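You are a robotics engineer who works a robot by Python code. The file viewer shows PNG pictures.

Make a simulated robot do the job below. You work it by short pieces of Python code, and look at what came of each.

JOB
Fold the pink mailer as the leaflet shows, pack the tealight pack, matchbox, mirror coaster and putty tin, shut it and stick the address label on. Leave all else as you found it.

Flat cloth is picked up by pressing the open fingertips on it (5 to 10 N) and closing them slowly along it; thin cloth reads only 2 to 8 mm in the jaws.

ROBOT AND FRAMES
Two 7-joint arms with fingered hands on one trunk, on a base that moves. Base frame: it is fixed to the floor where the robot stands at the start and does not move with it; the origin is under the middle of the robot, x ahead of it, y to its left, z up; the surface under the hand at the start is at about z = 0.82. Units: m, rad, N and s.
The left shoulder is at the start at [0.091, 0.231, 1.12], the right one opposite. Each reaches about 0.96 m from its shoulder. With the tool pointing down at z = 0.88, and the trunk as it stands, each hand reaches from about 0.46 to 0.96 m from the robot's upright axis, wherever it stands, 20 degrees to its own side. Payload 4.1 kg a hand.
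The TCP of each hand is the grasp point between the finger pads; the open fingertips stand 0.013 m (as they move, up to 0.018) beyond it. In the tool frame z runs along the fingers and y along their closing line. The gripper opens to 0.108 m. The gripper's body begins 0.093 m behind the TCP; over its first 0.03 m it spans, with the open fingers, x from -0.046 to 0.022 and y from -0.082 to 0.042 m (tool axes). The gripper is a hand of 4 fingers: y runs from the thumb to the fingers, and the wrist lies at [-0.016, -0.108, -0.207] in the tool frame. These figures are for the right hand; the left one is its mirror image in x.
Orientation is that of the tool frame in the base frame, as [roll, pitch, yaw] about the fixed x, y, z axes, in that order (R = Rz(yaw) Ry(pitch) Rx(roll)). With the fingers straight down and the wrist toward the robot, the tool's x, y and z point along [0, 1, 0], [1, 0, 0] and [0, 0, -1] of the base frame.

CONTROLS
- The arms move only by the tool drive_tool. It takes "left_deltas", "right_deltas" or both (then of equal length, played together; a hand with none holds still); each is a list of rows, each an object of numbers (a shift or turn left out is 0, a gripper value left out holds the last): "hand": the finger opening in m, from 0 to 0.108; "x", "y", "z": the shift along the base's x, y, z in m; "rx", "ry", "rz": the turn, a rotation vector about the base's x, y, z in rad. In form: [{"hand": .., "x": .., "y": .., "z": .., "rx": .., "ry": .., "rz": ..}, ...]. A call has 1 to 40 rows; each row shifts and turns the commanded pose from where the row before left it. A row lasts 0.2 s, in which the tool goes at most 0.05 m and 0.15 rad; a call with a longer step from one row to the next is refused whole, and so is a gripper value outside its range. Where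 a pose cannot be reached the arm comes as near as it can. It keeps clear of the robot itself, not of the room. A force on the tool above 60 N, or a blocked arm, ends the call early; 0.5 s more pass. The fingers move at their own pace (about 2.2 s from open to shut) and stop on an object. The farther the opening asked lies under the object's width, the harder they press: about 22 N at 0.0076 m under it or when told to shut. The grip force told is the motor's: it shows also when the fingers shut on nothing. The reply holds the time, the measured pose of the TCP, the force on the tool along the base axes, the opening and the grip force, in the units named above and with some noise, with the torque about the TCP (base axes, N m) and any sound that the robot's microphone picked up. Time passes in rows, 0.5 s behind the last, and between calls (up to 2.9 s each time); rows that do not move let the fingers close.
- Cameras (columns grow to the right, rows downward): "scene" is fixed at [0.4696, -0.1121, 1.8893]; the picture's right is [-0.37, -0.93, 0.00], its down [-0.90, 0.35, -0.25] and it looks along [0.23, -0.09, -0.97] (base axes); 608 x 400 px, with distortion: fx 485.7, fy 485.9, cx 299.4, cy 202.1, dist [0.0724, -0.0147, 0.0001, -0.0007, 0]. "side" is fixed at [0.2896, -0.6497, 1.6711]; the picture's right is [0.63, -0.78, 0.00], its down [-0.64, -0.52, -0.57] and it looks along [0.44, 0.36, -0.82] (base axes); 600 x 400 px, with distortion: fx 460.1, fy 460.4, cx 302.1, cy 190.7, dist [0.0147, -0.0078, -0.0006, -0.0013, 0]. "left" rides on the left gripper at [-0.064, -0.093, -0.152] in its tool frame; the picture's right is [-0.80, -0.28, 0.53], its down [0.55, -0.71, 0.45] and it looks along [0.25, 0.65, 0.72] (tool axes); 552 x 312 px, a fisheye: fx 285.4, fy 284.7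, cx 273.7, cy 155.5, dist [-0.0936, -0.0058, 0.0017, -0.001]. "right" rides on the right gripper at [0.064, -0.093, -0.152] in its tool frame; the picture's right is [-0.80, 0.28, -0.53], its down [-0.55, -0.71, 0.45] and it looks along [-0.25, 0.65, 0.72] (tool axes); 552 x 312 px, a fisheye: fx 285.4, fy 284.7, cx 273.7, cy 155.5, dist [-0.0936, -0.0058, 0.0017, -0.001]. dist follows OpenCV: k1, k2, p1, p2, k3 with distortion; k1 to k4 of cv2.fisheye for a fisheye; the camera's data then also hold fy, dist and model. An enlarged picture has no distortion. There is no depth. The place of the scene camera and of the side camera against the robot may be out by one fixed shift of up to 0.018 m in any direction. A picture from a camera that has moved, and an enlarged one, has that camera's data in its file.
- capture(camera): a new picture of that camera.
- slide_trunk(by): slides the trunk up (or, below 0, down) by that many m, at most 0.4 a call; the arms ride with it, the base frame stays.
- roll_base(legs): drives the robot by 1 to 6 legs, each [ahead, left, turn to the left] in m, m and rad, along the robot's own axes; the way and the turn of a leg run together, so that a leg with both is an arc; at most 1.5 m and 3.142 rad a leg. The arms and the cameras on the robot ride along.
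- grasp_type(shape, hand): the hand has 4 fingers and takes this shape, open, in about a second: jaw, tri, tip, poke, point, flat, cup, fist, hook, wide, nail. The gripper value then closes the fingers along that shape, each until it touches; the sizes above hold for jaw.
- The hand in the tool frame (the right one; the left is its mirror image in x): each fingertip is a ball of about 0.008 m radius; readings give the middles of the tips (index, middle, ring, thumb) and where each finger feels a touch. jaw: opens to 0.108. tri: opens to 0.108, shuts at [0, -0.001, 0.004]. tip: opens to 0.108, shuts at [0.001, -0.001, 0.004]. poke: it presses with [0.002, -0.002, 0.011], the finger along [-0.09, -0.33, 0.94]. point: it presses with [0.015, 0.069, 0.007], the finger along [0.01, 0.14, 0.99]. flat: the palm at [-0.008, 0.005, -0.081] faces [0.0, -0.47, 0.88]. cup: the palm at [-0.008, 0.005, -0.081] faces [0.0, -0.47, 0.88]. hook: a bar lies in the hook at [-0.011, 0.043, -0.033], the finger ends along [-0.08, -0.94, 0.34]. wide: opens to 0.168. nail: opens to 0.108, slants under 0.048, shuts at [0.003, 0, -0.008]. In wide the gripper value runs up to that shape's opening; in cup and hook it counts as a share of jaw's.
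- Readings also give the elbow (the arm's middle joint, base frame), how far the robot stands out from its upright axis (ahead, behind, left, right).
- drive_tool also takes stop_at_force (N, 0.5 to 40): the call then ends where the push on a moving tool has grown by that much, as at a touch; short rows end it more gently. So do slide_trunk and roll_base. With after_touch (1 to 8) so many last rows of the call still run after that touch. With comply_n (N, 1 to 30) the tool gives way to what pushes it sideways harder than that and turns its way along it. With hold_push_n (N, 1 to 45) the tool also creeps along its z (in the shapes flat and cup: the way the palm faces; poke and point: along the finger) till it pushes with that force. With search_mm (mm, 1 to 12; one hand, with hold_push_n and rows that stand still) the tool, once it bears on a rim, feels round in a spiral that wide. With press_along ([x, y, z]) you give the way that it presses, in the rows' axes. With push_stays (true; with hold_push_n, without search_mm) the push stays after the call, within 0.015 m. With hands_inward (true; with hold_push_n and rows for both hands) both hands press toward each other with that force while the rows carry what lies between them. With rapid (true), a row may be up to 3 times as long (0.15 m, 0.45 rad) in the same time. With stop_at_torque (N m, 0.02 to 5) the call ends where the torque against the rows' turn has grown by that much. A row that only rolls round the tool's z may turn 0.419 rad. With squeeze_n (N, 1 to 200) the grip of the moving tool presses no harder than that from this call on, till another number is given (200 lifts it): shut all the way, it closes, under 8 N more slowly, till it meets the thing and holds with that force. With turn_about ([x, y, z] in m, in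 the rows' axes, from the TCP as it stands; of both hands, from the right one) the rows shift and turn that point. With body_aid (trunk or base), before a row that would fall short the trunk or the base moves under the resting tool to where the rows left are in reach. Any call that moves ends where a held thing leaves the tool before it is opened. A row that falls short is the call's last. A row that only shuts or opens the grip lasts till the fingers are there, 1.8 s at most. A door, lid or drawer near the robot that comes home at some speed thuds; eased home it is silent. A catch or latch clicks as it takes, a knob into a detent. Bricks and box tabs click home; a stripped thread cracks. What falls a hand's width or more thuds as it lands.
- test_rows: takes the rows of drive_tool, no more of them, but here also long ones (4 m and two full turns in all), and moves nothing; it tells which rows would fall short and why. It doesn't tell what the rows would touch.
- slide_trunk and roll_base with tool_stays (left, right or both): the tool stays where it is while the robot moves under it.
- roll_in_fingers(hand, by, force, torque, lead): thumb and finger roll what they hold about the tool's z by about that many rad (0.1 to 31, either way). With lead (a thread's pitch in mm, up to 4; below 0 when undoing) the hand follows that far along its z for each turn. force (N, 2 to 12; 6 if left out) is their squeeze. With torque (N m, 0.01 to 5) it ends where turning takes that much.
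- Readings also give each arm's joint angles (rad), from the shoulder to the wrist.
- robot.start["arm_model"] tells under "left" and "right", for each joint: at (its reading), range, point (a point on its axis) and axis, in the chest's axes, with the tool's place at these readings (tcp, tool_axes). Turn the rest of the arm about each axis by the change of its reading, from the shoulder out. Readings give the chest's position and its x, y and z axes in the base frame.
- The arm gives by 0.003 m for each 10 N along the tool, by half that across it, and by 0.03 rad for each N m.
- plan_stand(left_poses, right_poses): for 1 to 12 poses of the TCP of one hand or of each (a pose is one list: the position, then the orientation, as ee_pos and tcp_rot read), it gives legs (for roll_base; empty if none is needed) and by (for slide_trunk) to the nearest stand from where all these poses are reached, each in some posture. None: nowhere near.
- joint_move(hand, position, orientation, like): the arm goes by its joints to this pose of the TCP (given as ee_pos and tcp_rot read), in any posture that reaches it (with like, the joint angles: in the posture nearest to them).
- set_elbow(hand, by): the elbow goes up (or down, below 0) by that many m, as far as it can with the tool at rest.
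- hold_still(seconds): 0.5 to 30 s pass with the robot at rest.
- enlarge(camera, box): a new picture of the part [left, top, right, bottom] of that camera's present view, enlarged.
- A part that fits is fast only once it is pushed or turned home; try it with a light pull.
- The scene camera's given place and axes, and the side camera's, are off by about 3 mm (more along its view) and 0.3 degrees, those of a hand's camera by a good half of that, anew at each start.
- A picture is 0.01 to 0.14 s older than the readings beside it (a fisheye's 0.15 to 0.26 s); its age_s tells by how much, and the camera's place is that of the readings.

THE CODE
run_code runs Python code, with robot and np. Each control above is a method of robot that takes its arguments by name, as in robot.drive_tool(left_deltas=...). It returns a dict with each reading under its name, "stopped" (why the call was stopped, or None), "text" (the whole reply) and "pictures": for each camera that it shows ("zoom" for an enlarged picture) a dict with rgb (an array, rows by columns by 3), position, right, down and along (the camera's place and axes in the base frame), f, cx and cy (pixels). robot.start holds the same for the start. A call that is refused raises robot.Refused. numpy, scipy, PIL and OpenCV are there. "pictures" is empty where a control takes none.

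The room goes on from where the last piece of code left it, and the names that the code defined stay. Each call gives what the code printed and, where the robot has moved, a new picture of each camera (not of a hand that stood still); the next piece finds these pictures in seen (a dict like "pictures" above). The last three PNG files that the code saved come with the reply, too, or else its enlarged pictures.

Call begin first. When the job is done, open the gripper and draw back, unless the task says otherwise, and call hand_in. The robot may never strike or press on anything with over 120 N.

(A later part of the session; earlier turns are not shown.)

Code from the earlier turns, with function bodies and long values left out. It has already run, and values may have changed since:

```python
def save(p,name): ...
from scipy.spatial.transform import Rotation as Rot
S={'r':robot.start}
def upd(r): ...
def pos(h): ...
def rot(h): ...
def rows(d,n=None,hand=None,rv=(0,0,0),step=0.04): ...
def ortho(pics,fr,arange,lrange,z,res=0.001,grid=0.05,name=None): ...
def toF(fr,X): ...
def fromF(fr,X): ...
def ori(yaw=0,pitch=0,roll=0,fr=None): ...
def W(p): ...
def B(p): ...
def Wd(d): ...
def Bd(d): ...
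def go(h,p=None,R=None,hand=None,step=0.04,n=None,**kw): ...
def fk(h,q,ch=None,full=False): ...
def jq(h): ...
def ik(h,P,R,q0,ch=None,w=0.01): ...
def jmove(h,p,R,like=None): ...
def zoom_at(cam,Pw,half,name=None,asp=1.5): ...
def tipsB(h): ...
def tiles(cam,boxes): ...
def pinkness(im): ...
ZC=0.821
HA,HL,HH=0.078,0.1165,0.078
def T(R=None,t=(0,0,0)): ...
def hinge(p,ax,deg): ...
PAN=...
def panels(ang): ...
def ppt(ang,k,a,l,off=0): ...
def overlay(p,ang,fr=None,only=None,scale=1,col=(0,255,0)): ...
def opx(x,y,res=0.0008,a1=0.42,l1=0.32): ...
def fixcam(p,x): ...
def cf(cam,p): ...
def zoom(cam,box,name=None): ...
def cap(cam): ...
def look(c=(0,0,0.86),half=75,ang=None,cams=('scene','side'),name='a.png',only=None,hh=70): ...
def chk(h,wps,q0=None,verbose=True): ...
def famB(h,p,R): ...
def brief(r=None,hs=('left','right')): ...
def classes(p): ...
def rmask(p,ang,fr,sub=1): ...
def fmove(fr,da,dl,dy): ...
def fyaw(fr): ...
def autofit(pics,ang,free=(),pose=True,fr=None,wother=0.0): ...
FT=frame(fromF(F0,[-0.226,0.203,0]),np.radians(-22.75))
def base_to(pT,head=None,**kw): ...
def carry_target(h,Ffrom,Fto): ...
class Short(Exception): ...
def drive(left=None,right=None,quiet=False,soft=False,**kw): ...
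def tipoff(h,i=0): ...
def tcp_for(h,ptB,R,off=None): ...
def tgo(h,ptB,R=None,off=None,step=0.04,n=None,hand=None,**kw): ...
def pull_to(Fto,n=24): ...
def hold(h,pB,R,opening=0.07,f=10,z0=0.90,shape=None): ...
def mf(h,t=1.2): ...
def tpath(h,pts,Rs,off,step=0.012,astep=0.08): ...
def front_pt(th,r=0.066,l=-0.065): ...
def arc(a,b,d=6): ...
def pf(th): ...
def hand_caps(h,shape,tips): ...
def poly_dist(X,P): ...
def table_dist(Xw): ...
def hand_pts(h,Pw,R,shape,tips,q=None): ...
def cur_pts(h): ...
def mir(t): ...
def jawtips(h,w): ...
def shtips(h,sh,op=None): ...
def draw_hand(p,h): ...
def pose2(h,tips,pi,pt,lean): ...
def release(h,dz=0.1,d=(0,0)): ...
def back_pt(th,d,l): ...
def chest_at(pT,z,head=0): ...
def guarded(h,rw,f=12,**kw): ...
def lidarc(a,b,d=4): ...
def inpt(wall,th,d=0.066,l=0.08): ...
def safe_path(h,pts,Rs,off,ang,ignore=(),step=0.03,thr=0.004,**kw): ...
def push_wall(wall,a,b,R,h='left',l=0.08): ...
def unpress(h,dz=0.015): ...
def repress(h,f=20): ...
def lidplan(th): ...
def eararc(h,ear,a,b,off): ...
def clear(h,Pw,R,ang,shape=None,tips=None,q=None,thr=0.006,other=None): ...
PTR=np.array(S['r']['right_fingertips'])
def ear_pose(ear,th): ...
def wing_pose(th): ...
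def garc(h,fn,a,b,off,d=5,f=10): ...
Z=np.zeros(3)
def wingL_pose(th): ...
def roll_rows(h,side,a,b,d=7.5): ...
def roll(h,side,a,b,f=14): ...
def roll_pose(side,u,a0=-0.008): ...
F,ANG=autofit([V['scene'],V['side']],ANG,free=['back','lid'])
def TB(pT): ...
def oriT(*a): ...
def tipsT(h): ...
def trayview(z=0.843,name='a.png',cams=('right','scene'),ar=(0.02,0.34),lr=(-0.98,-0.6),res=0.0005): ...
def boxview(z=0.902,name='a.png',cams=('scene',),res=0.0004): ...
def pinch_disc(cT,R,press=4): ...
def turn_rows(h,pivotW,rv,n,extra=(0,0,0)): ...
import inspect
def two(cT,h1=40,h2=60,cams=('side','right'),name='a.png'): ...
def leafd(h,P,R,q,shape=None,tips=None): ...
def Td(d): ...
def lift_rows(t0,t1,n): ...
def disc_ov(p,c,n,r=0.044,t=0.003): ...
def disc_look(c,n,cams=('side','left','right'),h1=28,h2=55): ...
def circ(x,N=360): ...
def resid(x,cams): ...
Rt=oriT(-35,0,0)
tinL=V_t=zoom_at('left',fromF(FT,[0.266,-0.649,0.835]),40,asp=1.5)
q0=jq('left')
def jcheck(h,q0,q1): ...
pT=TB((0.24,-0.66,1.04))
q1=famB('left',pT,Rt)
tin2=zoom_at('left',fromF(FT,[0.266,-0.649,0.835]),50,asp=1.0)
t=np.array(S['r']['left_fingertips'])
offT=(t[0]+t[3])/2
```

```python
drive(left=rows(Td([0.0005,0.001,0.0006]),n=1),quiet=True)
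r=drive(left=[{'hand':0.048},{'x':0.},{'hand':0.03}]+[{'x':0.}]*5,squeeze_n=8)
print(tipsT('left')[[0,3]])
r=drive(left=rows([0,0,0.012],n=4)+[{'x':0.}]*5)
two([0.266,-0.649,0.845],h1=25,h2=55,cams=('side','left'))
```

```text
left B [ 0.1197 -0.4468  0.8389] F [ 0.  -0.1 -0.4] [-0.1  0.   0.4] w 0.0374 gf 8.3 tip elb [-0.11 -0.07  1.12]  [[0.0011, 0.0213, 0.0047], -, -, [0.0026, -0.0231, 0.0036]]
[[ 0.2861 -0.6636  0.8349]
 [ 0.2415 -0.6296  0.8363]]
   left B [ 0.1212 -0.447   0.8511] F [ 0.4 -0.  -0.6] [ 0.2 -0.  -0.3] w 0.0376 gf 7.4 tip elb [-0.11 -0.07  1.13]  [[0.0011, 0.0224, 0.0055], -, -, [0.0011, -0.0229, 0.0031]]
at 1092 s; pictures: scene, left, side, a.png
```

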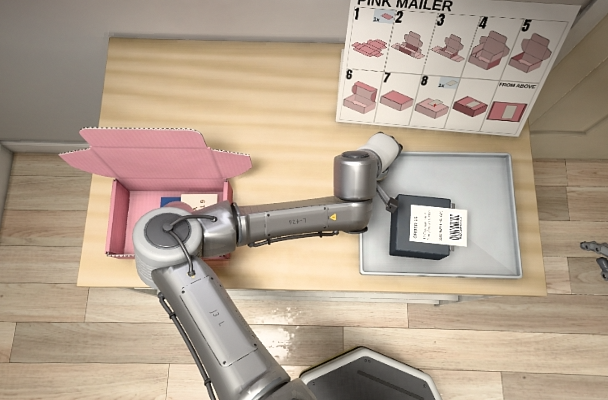

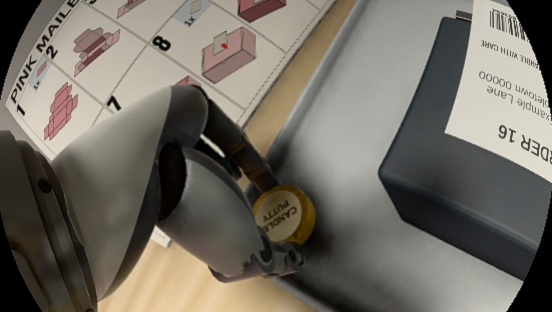

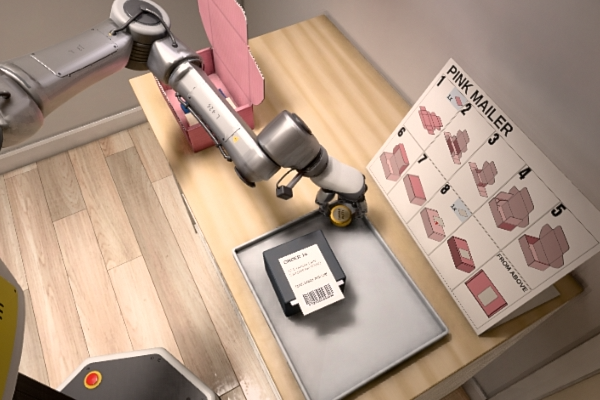

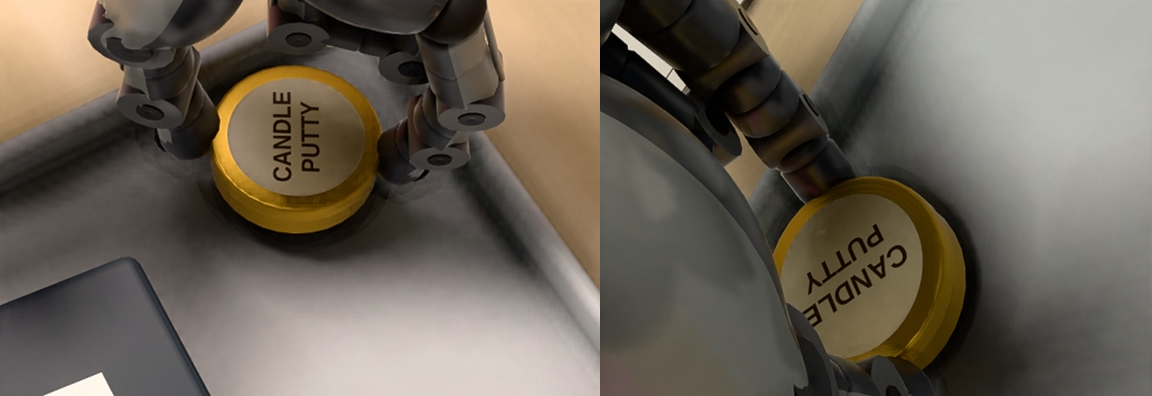

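```python
def RB(p):
    x,y,th=S['r']['robot x, y, heading'];c,s=np.cos(th),np.sin(th)
    return np.array([x+c*p[0]-s*p[1],y+s*p[0]+c*p[1],p[2]])
drive(left=rows([0,0,0.11],n=6),quiet=True)
chk('left',[(B(RB([0.58,0.28,0.98])),rot('left'))])
go('left',B(RB([0.58,0.28,0.98])),step=0.02)
go('right',B(RB([0.53,-0.36,1.03])),step=0.04)
print(jq('left'),jq('right'))
x,y,th=S['r']['robot x, y, heading']
r=upd(robot.roll_base(legs=[[-0.04,0,0],[0,0,float(np.radians(fyaw(FT))-th)]]));brief(r)
print(toF(FT,pos('left')),toF(FT,pos('right')))
```

```text
left [ 0.0748 -0.4414  0.98  ] q [ 0.87  1.35 -1.04  2.3   0.82 -1.06  1.06] err 0.001 margin 0.21 elbow [-0.11 -0.04  1.2 ]
   left B [ 0.0771 -0.4414  0.9782] F [ 0.4 -0.  -0.3]  w 0.0376 gf 8.0 tip elb [-0.11 -0.04  1.21]  [[0.0017, 0.0218, 0.0047], -, -, [0.0024, -0.0232, 0.0042]]
   right B [-0.2063 -1.0211  1.0305] F [ 0.4 -0.6  0.5]  w 0.0001 gf 0.0 point elb [-0.65 -1.11  1.3 ] 
[ 0.888  1.374 -1.073  2.3    0.815 -1.037  1.075] [ 0.754  1.738 -0.866  2.323  1.363 -0.726  0.433]
   left B [-0.0136 -0.2086  0.9781] F [ 1.  -0.7  0.1]  w 0.0387 gf 7.9 tip elb [-0.33  0.1   1.21]  [[0.0016, 0.022, 0.0057], -, -, [0.0025, -0.0224, 0.0037]]
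   right B [-0.0817 -0.8498  1.0299] F [-0.6 -0.7  0.1]  w 0.0001 gf 0.0 point elb [-0.47 -1.08  1.3 ] 
[ 0.1265 -0.4118  0.9781] [ 0.0696 -1.0541  1.0299]
at 1099 s; pictures: scene, right, left, side
```

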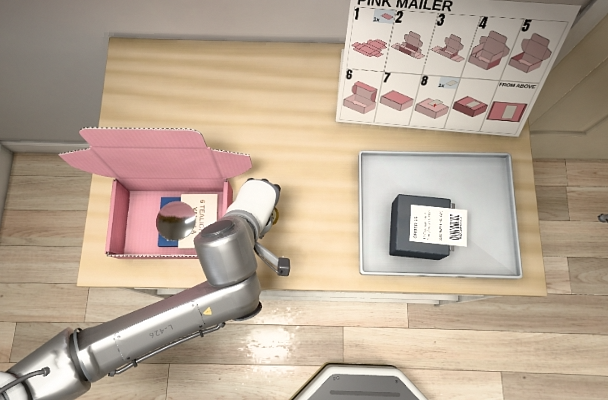

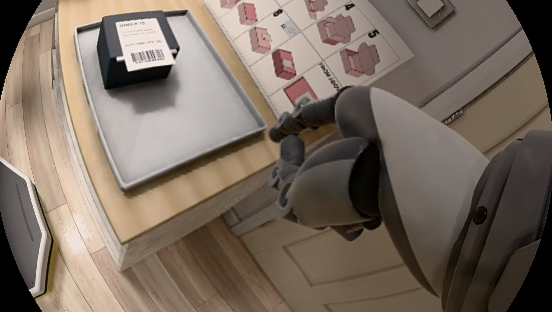

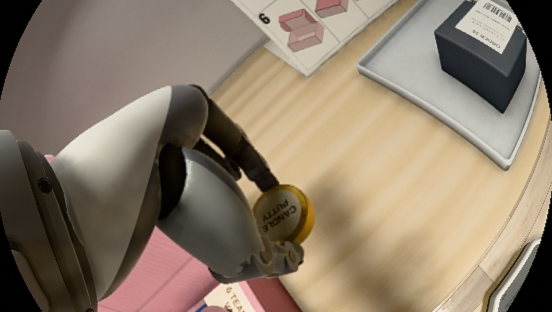

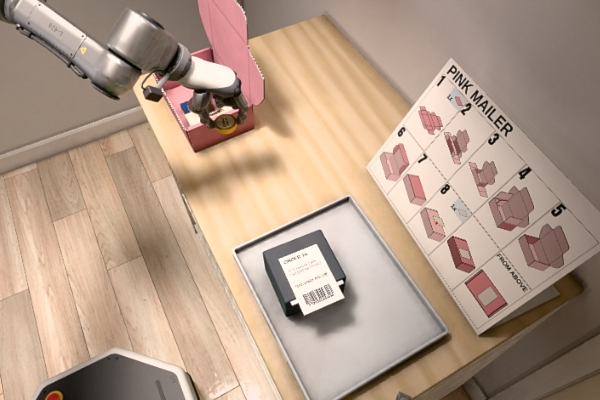

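```python
base_to((-0.50,-0.21))
t=np.array(S['r']['left_fingertips']);offT=(t[0]+t[3])/2
for yw,ro,pi in [(-15,0,0),(-30,0,0),(-15,8,0),(0,8,0),(-15,-8,0)]:
    R=ori(yw,pi,ro);P=tcp_for('left',[0.0,0.066,0.833],R,offT);q,e,m=ik('left',P,R,jq('left'),w=0.05)
    print(yw,ro,Bd(R.apply([0,0,-1])).round(2),q.round(2),round(e,4),round(m,2),clear('left',P,R,ANG,q=q,thr=0.015))
```

```text
left B [-0.0434  0.2654  0.9784] F [-0.1 -0.6  0. ]  w 0.0387 gf 8.1 tip elb [-0.36  0.58  1.21]  [[0.0013, 0.0219, 0.0055], -, -, [0.0016, -0.0212, 0.0035]]
   right B [-0.1131 -0.374   1.03  ] F [-0.1  0.7 -1.1]  w 0.0001 gf 0.1 point elb [-0.5  -0.61  1.3 ] 
base in table frame [-0.4962 -0.2058  0.    ] -0.282903364259095
-15 0 [0. 0. 1.] [ 0.93  0.72 -1.3   1.91  0.45 -1.2   1.28] 0.0002 0.6 {'f0/base': 1, 'f0/table': 3, 'f2/beL': 12, 'f2/outL': 14, 'f2/ridL': 8, 'f2/inL': 8, 'palm/outL': 14, 'palm/ridL': 11, 'palm/inL': 11, 'thumb/base': 2, 'thumb/table': 4}
-30 0 [0. 0. 1.] [ 0.88  0.75 -1.22  1.9   0.56 -1.05  0.95] 0.0001 0.61 {'f0/base': 1, 'f0/table': 3, 'f2/beL': 15, 'f2/inL': 11, 'f2/ridL': 11, 'thumb0/feL': 11, 'thumb0/outL': 13, 'thumb0/ridL': 9, 'thumb0/inL': 7, 'thumb/base': 2, 'thumb/table': 4}
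-15 8 [-0.04 -0.13  0.99] [ 1.02  0.69 -1.41  1.9   0.43 -1.3   1.32] 0.0003 0.61 {'f0/base': 0, 'f0/table': 3, 'f2/inL': 14, 'thumb/base': 2, 'thumb/table': 4}
0 8 [ 0.   -0.14  0.99] [ 1.14  0.65 -1.55  1.88  0.51 -1.43  1.65] 0.0005 0.57 {'f0/base': 0, 'f0/table': 3, 'f2/beL': 15, 'f2/ridL': 11, 'f2/inL': 11, 'thumb/base': 2, 'thumb/table': 4}
-15 -8 [0.04 0.13 0.99] [ 0.84  0.74 -1.19  1.91  0.5  -1.1   1.24] 0.0002 0.61 {'f0/base': 1, 'f0/table': 3, 'f2/beL': 2, 'f2/outL': 3, 'f2/ridL': -3, 'f2/inL': -3, 'f2/feL': 12, 'palm/beL': 8, 'palm/outL': 3, 'palm/ridL': 1, 'palm/inL': 1, 'thumb0/feL': 13, 'thumb0/outL': 15, 'thumb0/ridL': 9, 'thumb0/inL': 9, 'thumb/base': 1, 'thumb/table': 4}
at 1102 s; pictures: scene, right, left, side
```

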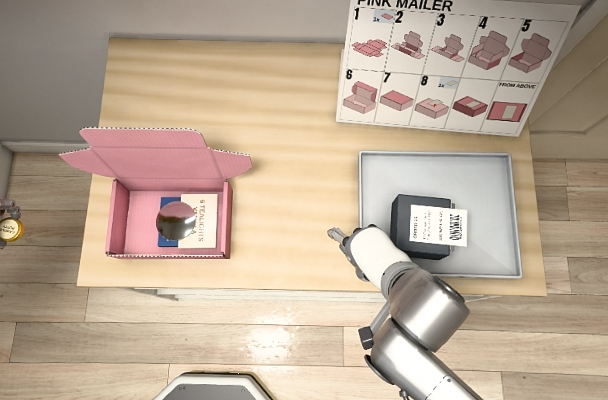

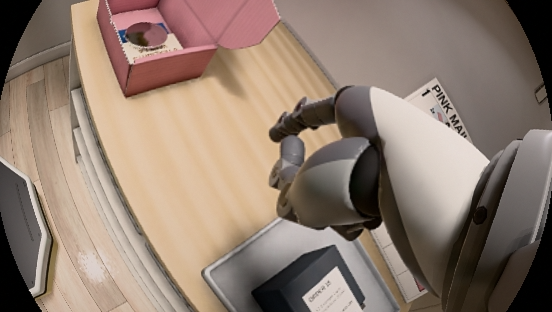

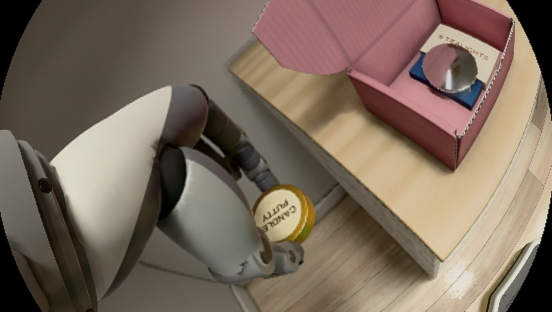

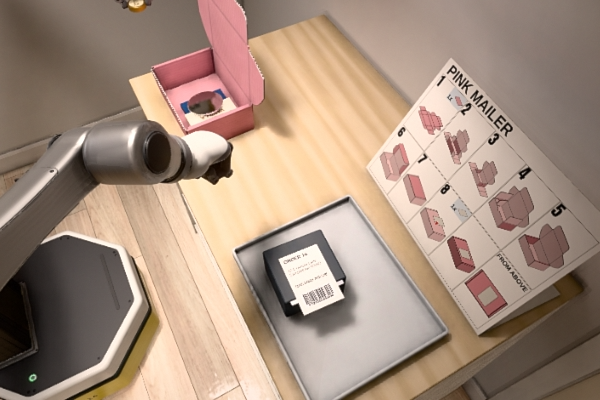

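```python
Rt2=ori(-15,0,3)
safe_path('left',[[-0.02,0.15,0.96],[-0.003,0.066,0.94]],[Rt2,Rt2],offT,ANG,step=0.025,thr=0.01)
boxview(0.902,'a.png',cams=('left','side'))
boxview(0.843,'b.png',cams=('left','side'))
```

```text
left B [-0.0026  0.0683  0.9431] F [-0.5  0.1 -0.3]  w 0.0387 gf 7.5 tip elb [-0.22  0.43  1.13]  [[0.0007, 0.0225, 0.0054], -, -, [0.0024, -0.0219, 0.0036]]
at 1105 s; pictures: scene, left, side, a.png, b.png
```

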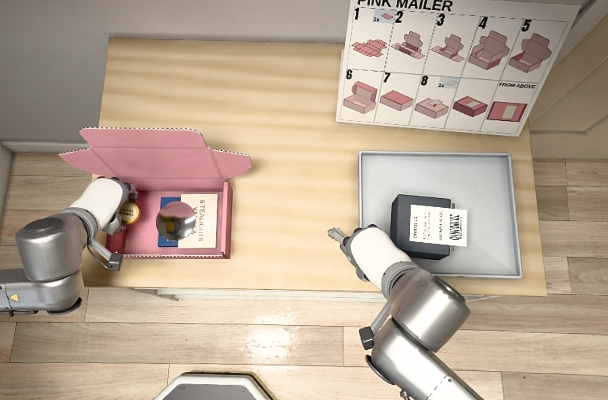

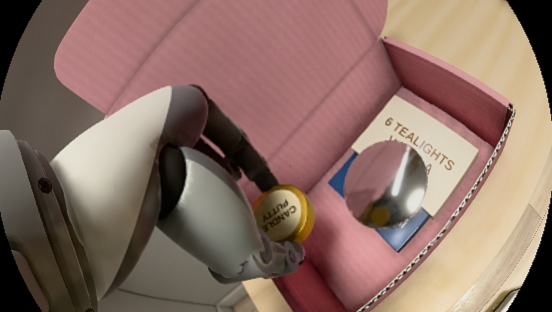

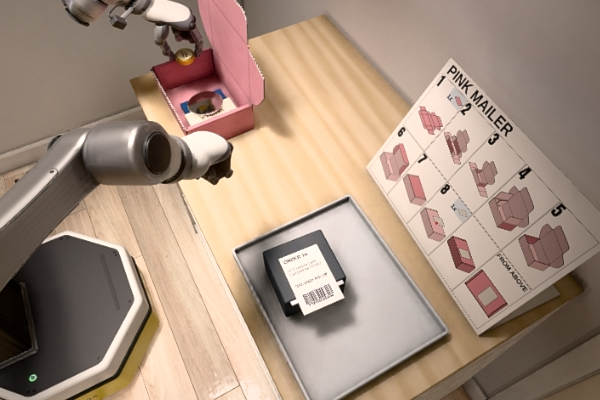

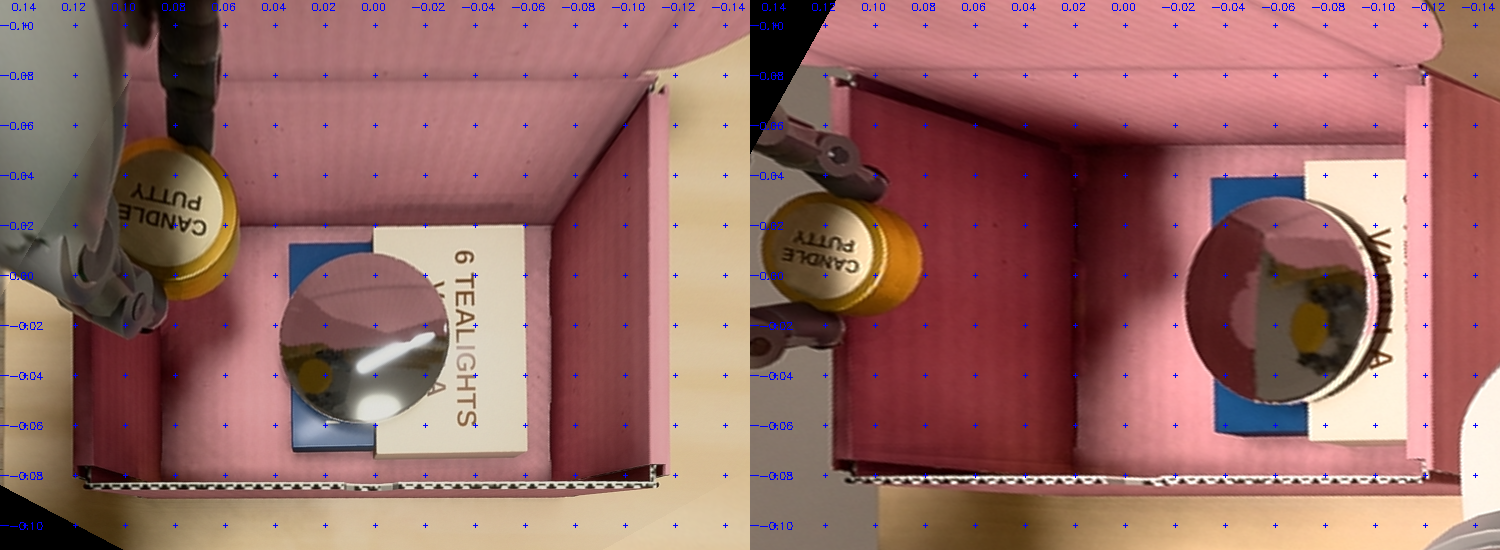

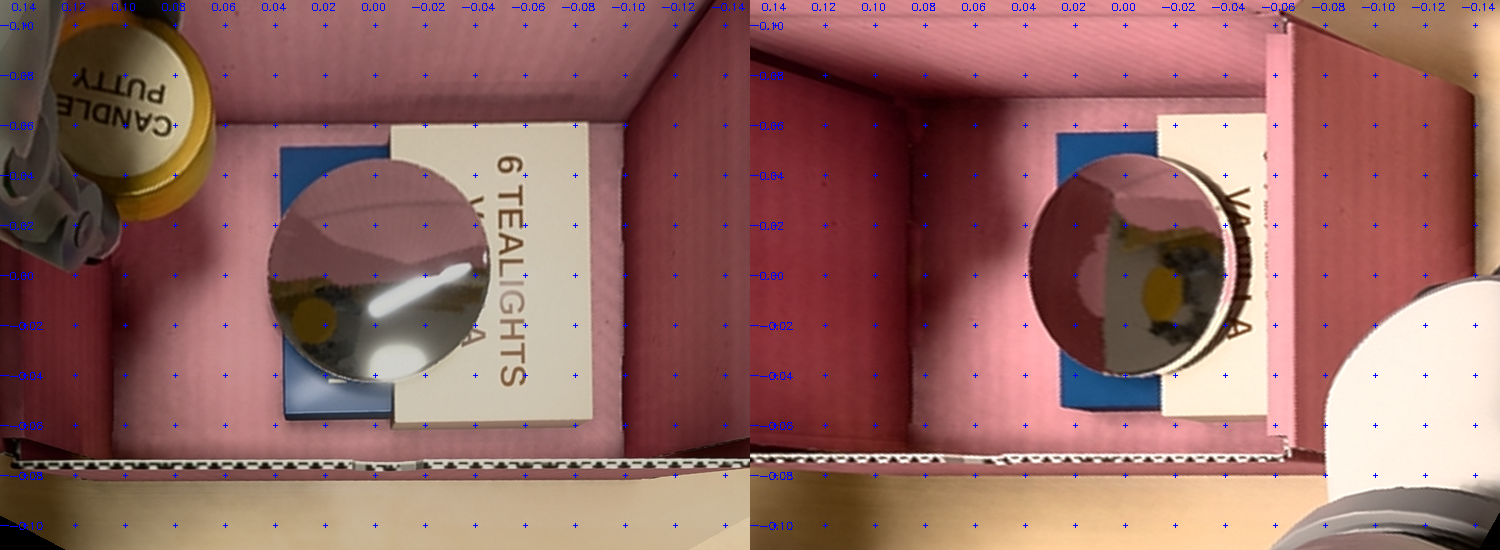

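```python
tgo('left',[0.002,0.070,0.87],Rt2,offT,step=0.015,quiet=True)
tgo('left',[0.002,0.070,0.846],Rt2,offT,step=0.005,stop_at_force=2.5)
tgo('left',[0.002,0.070,0.829],Rt2,offT,step=0.001,stop_at_force=1.8)
print(tipsB('left')[[0,3]])
look([0,0.05,0.85],40,cams=('scene','left'),hh=70)
```

```text
left B [0.0003 0.0698 0.8495] F [-0.4  0.1 -0.5]  w 0.0387 gf 8.0 tip elb [-0.24  0.42  1.07]  [[0.0013, 0.0217, 0.0054], -, -, [0.0024, -0.0218, 0.0032]]
STOPPED: stopped in row 16 (left hand): the force on the tool changed by as much as was asked; the commanded pose now l
   left B [0.0015 0.0679 0.8361] F [-0.4  0.2  0.1]  w 0.0388 gf 7.8 tip elb [-0.24  0.42  1.07]  [[0.002, 0.0226, 0.0053], -, -, [0.002, -0.0219, 0.0046]]
[[ 0.0277  0.0606  0.832 ]
 [-0.0253  0.0764  0.8331]]
at 1111 s; pictures: scene, left, side, a.png
```

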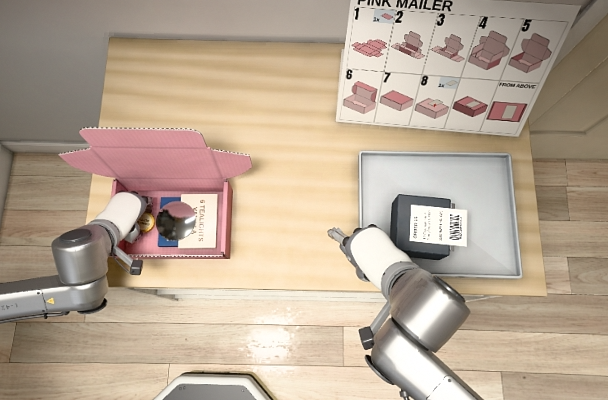

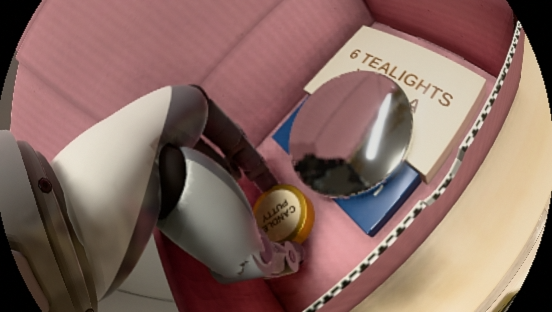

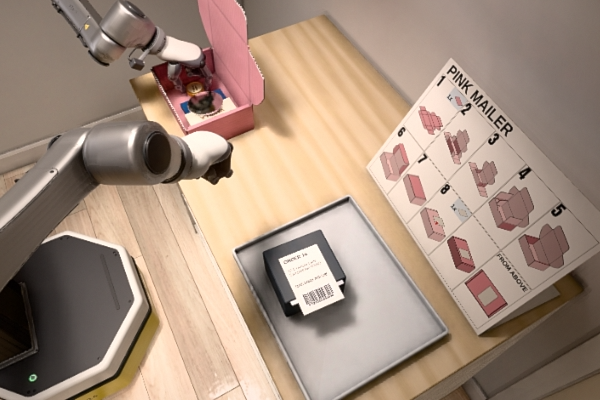

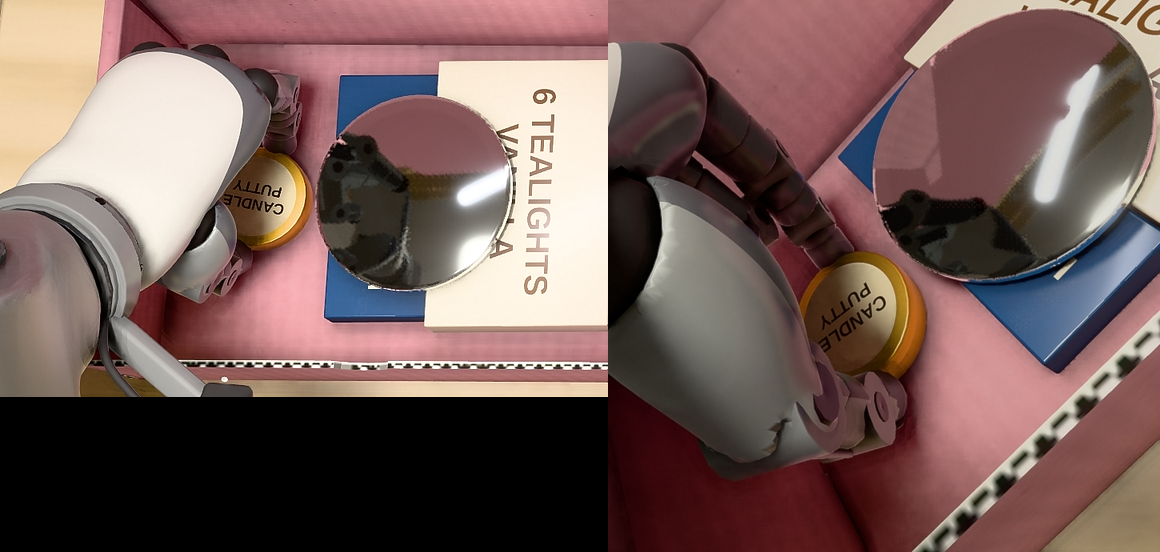

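```python
drive(left=[{'hand':0.042},{'x':0.},{'hand':0.048},{'x':0.},{'hand':0.056},{'x':0.},{'x':0.}],soft=True)
drive(left=rows(Wd([0,0,0.03]),n=4)+rows(Wd([-0.005,0,0.07]),n=4),quiet=True)
safe_path('left',[[-0.08,0.22,1.0]],[ori(-30,0,0)],Z,ANG,step=0.04)
look([0.04,0,0.95],110,ang=ANG,cams=('scene','side'),only=['lid','tuck','duL','duR'])
lp=zoom_at('left',W([0.08,0,1.0]),110);save(overlay(lp,ANG,only=['lid','tuck','duL','duR']),'b.png')
print(ANG)
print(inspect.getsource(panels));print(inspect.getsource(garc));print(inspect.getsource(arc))
import __main__
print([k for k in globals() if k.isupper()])
```

```text
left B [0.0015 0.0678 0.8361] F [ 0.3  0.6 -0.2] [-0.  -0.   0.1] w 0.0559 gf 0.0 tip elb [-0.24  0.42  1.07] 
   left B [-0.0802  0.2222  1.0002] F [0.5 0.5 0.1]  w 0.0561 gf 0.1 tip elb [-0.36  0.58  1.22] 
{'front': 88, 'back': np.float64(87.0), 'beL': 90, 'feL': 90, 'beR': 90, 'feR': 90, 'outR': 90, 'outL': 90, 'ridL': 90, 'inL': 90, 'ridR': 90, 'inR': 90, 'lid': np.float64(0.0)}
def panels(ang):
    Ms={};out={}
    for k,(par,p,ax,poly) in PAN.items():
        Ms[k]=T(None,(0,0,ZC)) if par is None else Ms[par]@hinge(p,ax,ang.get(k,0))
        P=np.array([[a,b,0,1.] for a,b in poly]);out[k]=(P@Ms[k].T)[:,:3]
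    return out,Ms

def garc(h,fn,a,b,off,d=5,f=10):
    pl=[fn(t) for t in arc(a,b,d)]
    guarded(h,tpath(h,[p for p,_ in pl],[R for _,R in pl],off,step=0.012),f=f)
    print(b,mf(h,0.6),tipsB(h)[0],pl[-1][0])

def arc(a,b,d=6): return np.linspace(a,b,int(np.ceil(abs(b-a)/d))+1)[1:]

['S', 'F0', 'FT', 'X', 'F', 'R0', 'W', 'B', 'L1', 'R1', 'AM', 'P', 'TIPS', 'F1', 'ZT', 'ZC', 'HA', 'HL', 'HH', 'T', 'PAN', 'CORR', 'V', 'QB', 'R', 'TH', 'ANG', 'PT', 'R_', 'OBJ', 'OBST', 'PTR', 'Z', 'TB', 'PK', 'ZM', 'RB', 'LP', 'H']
at 1117 s; pictures: scene, left, side, a.png, b.png
```

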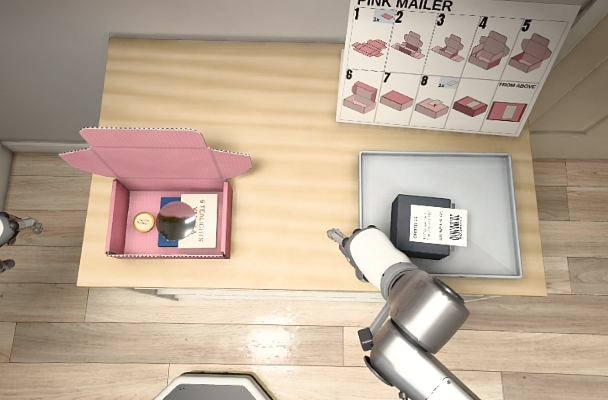

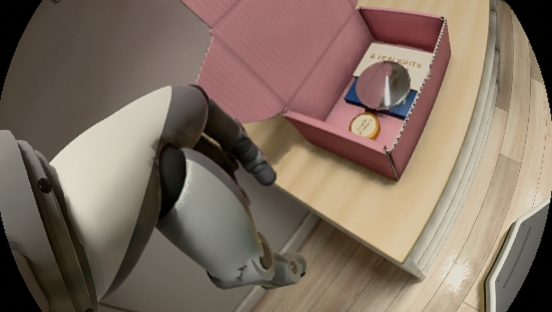

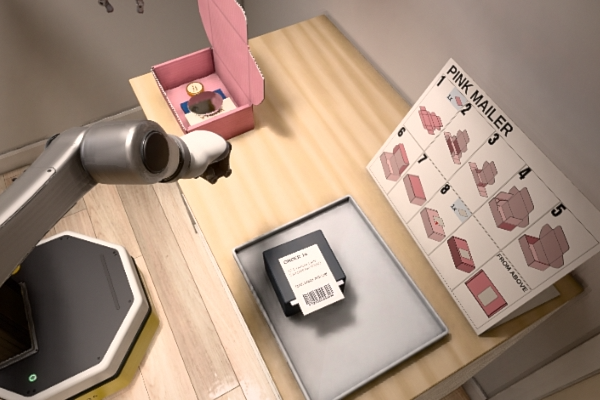

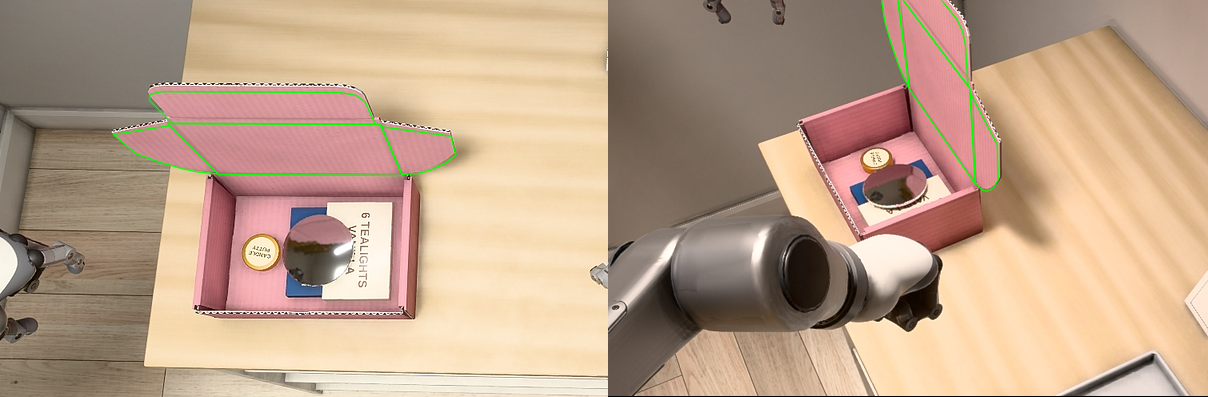

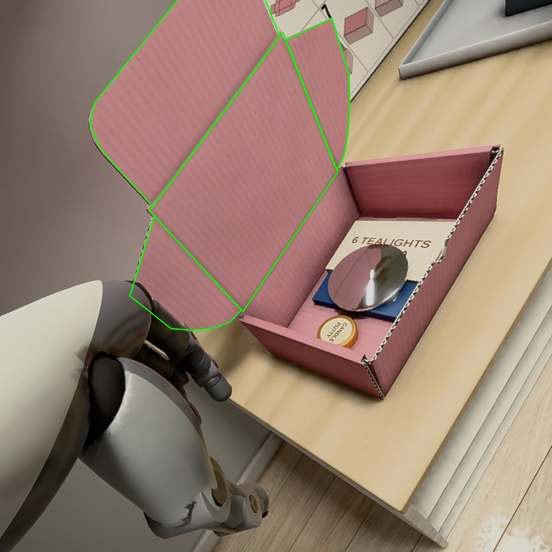

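```python
for k in ('back','lid','tuck','duL','front'): print(k,PAN[k])
print(ZC,HA,HL,HH)
for ph in (85,90,95,100,105,110):
    out=[]
    for th_ in np.arange(40,94,0.5):
        a={**ANG,'lid':th_,'tuck':ph};p=ppt(a,'tuck',0.38,0,-0.0015)
        if p[2]<=0.8995: out=(th_,p.round(4));break
    print(ph,out,ppt({**ANG,'lid':93,'tuck':ph},'tuck',0.38,0,-0.0015).round(4))
print('front top',ppt(ANG,'front',-0.156,0,0.0015),'lid hinge',ppt(ANG,'lid',0.156,0,0),'tuck hinge closed',ppt({**ANG,'lid':93},'lid',0.306,0,0))
z=zoom('scene',[335,65,470,135]);save(z['rgb'],'a.png')
z=zoom_at('left',W([0,0,0.89]),70);save(z['rgb'],'b.png')
```

```text
back ('base', (0.078, 0), (0, -1, 0), [(0.078, -0.1165), (0.156, -0.1165), (0.156, 0.1165), (0.078, 0.1165)])
lid ('back', (0.156, 0), (0, -1, 0), [(0.156, -0.108), (0.306, -0.108), (0.306, 0.108), (0.156, 0.108)])
tuck ('lid', (0.306, 0), (0, -1, 0), [(0.306, -0.103), (0.36, -0.103), (0.374, -0.097), (0.38, -0.083), (0.38, 0.083), (0.374, 0.097), (0.36, 0.103), (0.306, 0.103)])
duL ('lid', (0, 0.108), (1, 0, 0), [(0.159, 0.108), (0.163, 0.128), (0.175, 0.144), (0.197, 0.163), (0.222, 0.177), (0.276, 0.177), (0.3, 0.108)])
front ('base', (-0.078, 0), (0, 1, 0), [(-0.078, -0.1165), (-0.156, -0.1165), (-0.156, -0.011), (-0.145, 0), (-0.156, 0.011), (-0.156, 0.1165), (-0.078, 0.1165)])
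0.821 0.078 0.1165 0.078
85 (np.float64(68.0), array([-0.0922,  0.    ,  0.8989])) [-0.0759  0.      0.8253]
90 (np.float64(67.0), array([-0.0865,  0.    ,  0.8988])) [-0.0694  0.      0.8249]
95 (np.float64(66.0), array([-0.0807,  0.    ,  0.8989])) [-0.063  0.     0.825]
100 (np.float64(65.0), array([-0.0747,  0.    ,  0.8994])) [-0.0565  0.      0.8258]
105 (np.float64(64.5), array([-0.0685,  0.    ,  0.8989])) [-0.0502  0.      0.827 ]
110 (np.float64(64.0), array([-0.0622,  0.    ,  0.8988])) [-0.044   0.      0.8288]
front top [-0.0792  0.      0.899 ] lid hinge [0.0821 0.     0.8989] tuck hinge closed [-0.0679  0.      0.8989]
at 1117 s; pictures: a.png, b.png
```

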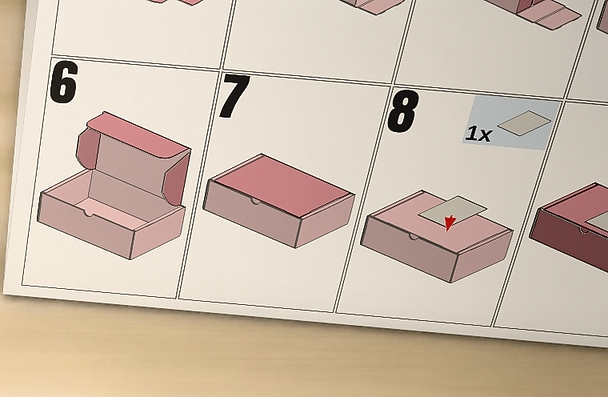

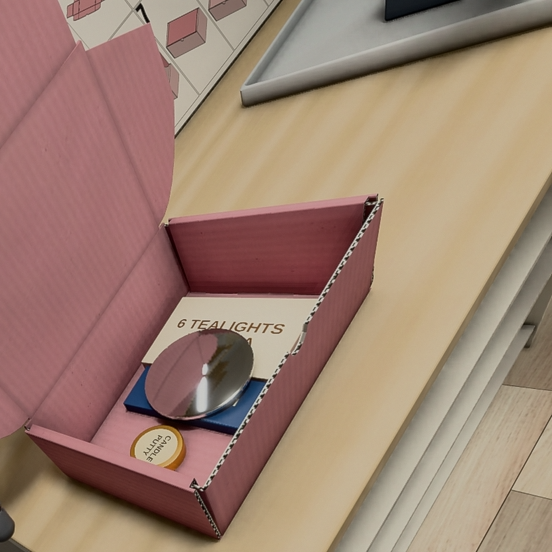

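```python
go('right',[-0.08,-0.36,1.03],ori(45,0),quiet=True)
go('left',[-0.10,0.26,1.05],quiet=True)
base_to((-0.445,-0.205))
upd(robot.grasp_type(shape='jaw',hand='left'));drive(left=[{'hand':0.05}],quiet=True)
def dust(side,ph,a=0.243,s=0.055,off=-0.0095,lid=None):
    sg=1 if side=='L' else -1
    A_={**ANG,'du'+side:ph}
    if lid is not None: A_['lid']=lid
    return ppt(A_,'du'+side,a,sg*(0.108+s),off),ori(-sg*(100-ph*0.25),30,0)
pp=ppt(ANG,'tuck',0.333,-0.05,0);print(pp)
q=jq('right');ql=chk('left',[([0.0,0.1,1.18],ori(-10)),(pp+[0,0,0.09],ori(0,-3)),(pp,ori(0,-3))])[-1][0]
oth=hand_pts('left',W(pp),ori(0,-3),'jaw',jawtips('left',0.003),ql)
for ph in (0,30,60,90,110,125):
    p,R=dust('R',ph);P=tcp_for('right',p,R,PTR[0]);q,e,m=ik('right',P,R,q,w=0.05)
    print(ph,p.round(3),q.round(2),round(e,4),round(m,2),clear('right',P,R,{**ANG,'duR':ph},q=q,other=oth,thr=0.012))
```

```text
left B [-0.0499  0.2584  1.0504] F [ 0.   0.2 -0.2]  w 0.0561 gf 0.0 tip elb [-0.35  0.6   1.27] 
   right B [-0.0296 -0.3607  1.0305] F [-0.3 -0.2  0. ]  w 0.0001 gf 0.0 point elb [-0.4  -0.6   1.27] 
base in table frame [-0.4436 -0.209   0.    ] -0.45479070279834133
[ 0.0913 -0.05    1.0757]
left [0.   0.1  1.18] q [ 1.82  1.14 -1.44  2.28  1.28 -1.28  1.47] err 0.001 margin 0.24 elbow [-0.21  0.46  1.39]
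left [ 0.0913 -0.05    1.1657] q [ 1.92  0.64 -1.55  1.73  1.36 -1.31  1.57] err 0.000 margin 0.70 elbow [-0.14  0.28  1.4 ]
left [ 0.0913 -0.05    1.0757] q [ 1.76  0.61 -1.57  1.77  1.17 -1.3   1.66] err 0.000 margin 0.71 elbow [-0.12  0.29  1.34]
0 [ 0.096 -0.163  0.985] [ 1.07  0.64 -0.51  0.76  2.09 -1.69 -1.5 ] 0.0016 0.32 {'f0/duR': -1}
30 [ 0.067 -0.16   0.987] [ 0.82  0.75 -0.4   1.24  2.06 -1.47 -1.24] 0.0007 0.53 {'f0/duR': -1}
60 [ 0.044 -0.144  0.988] [ 0.65  0.78 -0.31  1.56  1.96 -1.3  -1.03] 0.0004 0.7 {'f0/duR': -1}
90 [ 0.032 -0.117  0.989] [ 0.54  0.79 -0.3   1.79  1.81 -1.13 -0.82] 0.0002 0.73 {'f0/duR': -1}
110 [ 0.032 -0.098  0.989] [ 0.51  0.79 -0.34  1.9   1.68 -1.01 -0.68] 0.0001 0.62 {'f0/duR': -1}
125 [ 0.036 -0.084  0.988] [ 0.5   0.8  -0.39  1.96  1.57 -0.92 -0.56] 0.0001 0.56 {'f0/duR': -1}
at 1124 s; pictures: scene, right, left, side
```

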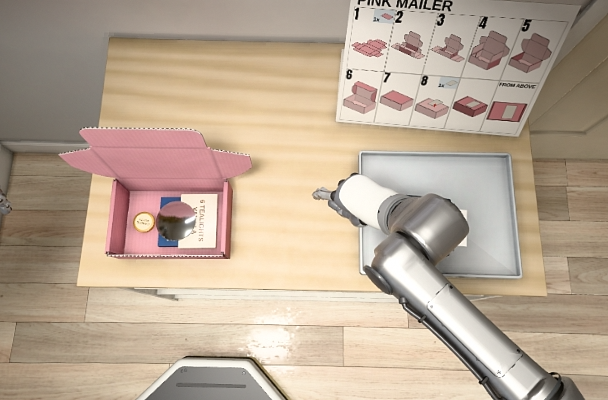

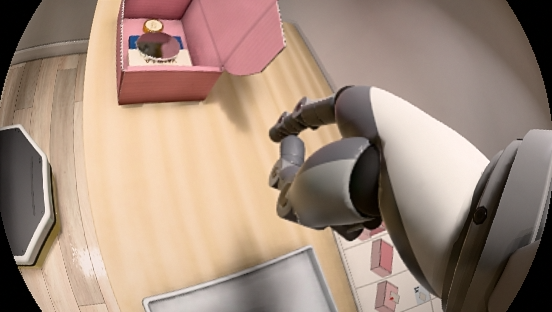

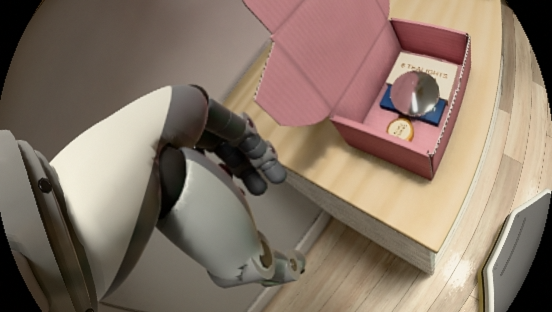

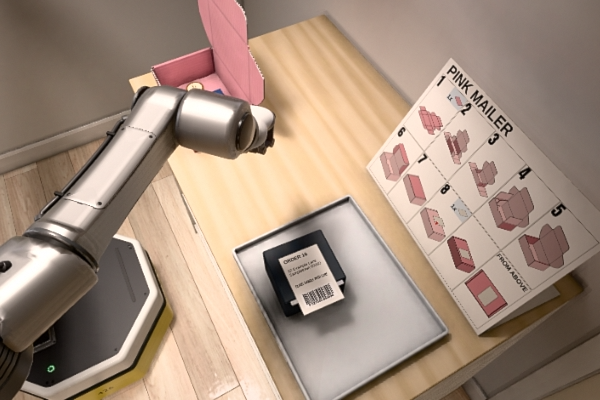

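```python
def dust(side,ph,a=0.243,s=0.055,off=-0.0095,lid=None):
    sg=1 if side=='L' else -1
    A_={**ANG,'du'+side:ph}
    if lid is not None: A_['lid']=lid
    return ppt(A_,'du'+side,a,sg*(0.108+s),off),ori(-sg*(94-ph*0.2),30,0)
Rpin=ori(0,-3,0)
safe_path('left',[[-0.03,0.2,1.17],[0.096,-0.05,1.155]],[ori(-15),Rpin],Z,ANG,step=0.04,thr=0.01)
p,R=dust('R',0)
safe_path('right',[[0.06,-0.26,1.0],[0.115,-0.215,0.985]],[ori(80,20),R],PTR[0],ANG,step=0.04,thr=0.01)
print(jq('left'),jq('right'))
look([0.08,-0.08,1.04],80,ang=ANG,cams=('left','right'),only=['lid','tuck','duL','duR'],hh=110)
```

```text
left B [ 0.0968 -0.0501  1.1542] F [0.2 0.2 0.8]  w 0.0505 gf 0.1 jaw elb [-0.11  0.29  1.29] 
   right B [ 0.1338 -0.2713  0.9514] F [-0.2  0.2 -0.3]  w 0.0001 gf 0.1 point elb [-0.18 -0.42  1.14] 
[ 1.627  0.571 -1.162  1.726  1.121 -1.637  1.473] [ 1.087  0.733 -0.62   0.71   2.215 -1.639 -1.534]
at 1130 s; pictures: scene, right, left, side, a.png
```

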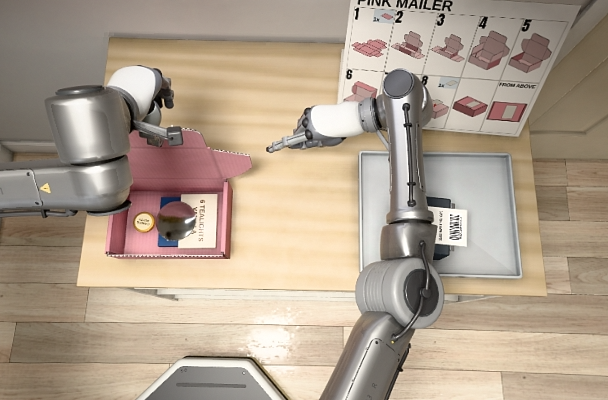

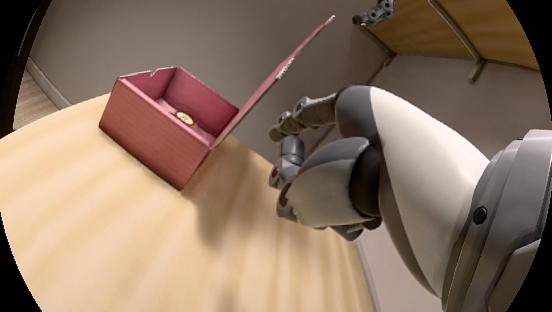

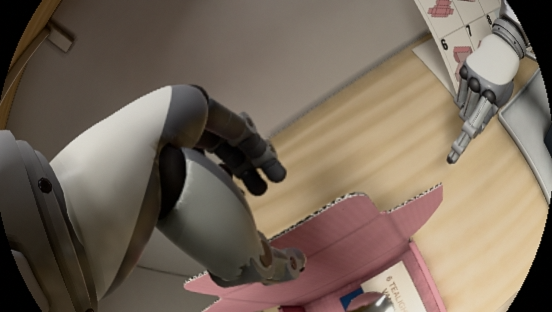

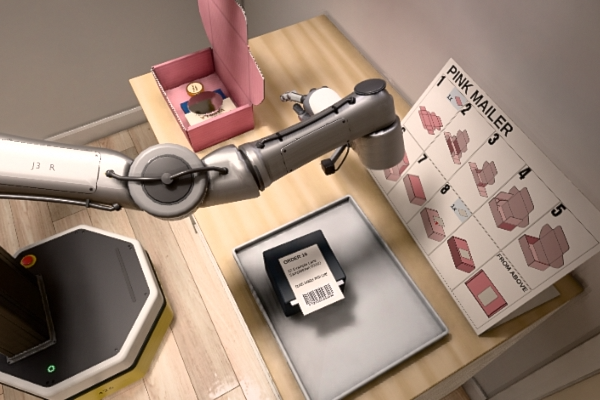

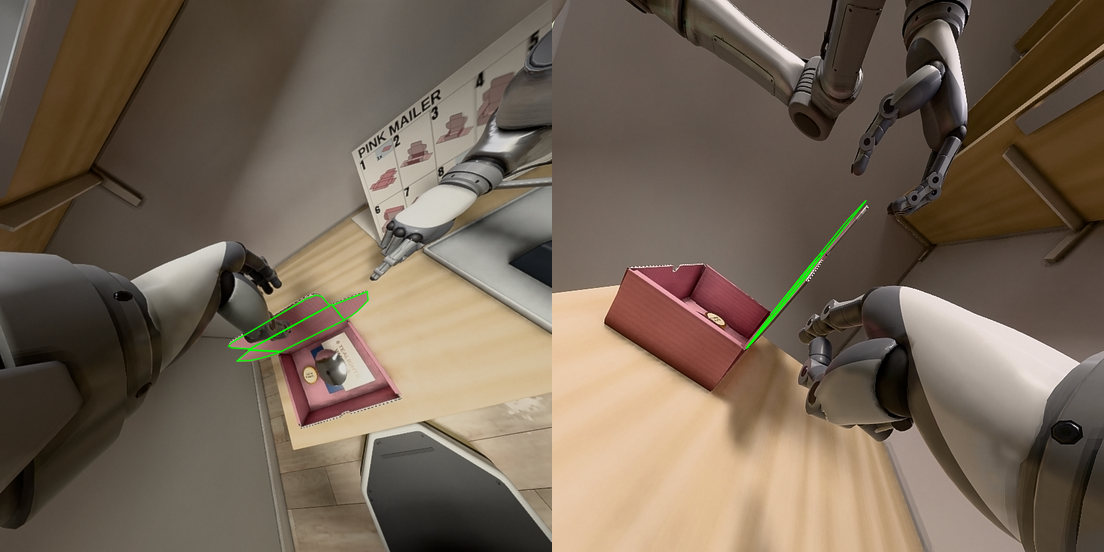

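```python
ANG['lid']=-1.0
pp=ppt(ANG,'tuck',0.335,-0.05,0);print(pp)
go('left',pp+[0,0,0.004],Rpin,step=0.006,stop_at_force=3)
r=drive(left=[{'hand':0.0}]+[{'x':0.}]*4,squeeze_n=22)
print(S['r']['left_fingertips'])
r=drive(left=rows(Wd([0,0,-0.005]),n=10),stop_at_force=4)
r=drive(left=[{'x':0.}]*3)
look([0.08,-0.08,1.04],80,ang=ANG,cams=('left','right'),only=['lid','tuck','duL','duR'],hh=90)
```

```text
[ 0.0946 -0.05    1.0775]
   left B [ 0.0942 -0.0523  1.0818] F [ 0.2  0.1 -0.2]  w 0.0505 gf 0.1 jaw elb [-0.1   0.3   1.25] 
   left B [ 0.0946 -0.0518  1.0815] F [-0.   1.2  0.5] [0.1 0.2 0.1] w 0.0 gf 21.7 jaw elb [-0.1   0.3   1.25]  [[-0.0064, -0.002, 0.0026], [0.0085, -0.0013, 0.0042], [0.0281, -0.0033, 0.0003], [-0.0007, -0.004, 0.0023]]
[[-0.0073, 0.0039, 0.0033], [0.0095, 0.0029, 0.0046], [0.0269, 0.002, 0.0006], [-0.0006, -0.0104, 0.0027]]
STOPPED: stopped in row 8 (left hand): the force on the tool changed by as much as was asked; the commanded pose now li
   left B [ 0.0941 -0.0504  1.081 ] F [0.  0.2 0.2]  w 0.0 gf 21.9 jaw elb [-0.1   0.3   1.25]  [[-0.0097, -0.0012, 0.0027], [0.0083, -0.0019, 0.0039], [0.0261, -0.0026, -0.0005], [-0.0009, -0.0036, 0.0025]]
   left B [ 0.0941 -0.0506  1.0811] F [0.1 1.4 0.1] [0.1 0.5 0.4] w 0.0 gf 21.8 jaw elb [-0.11  0.3   1.25]  [[-0.0096, -0.0009, 0.0026], [0.0087, -0.0015, 0.0046], [0.0277, -0.0028, 0.0012], [-0.0012, -0.0036, 0.0036]]
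at 1140 s; pictures: scene, left, side, a.png
```

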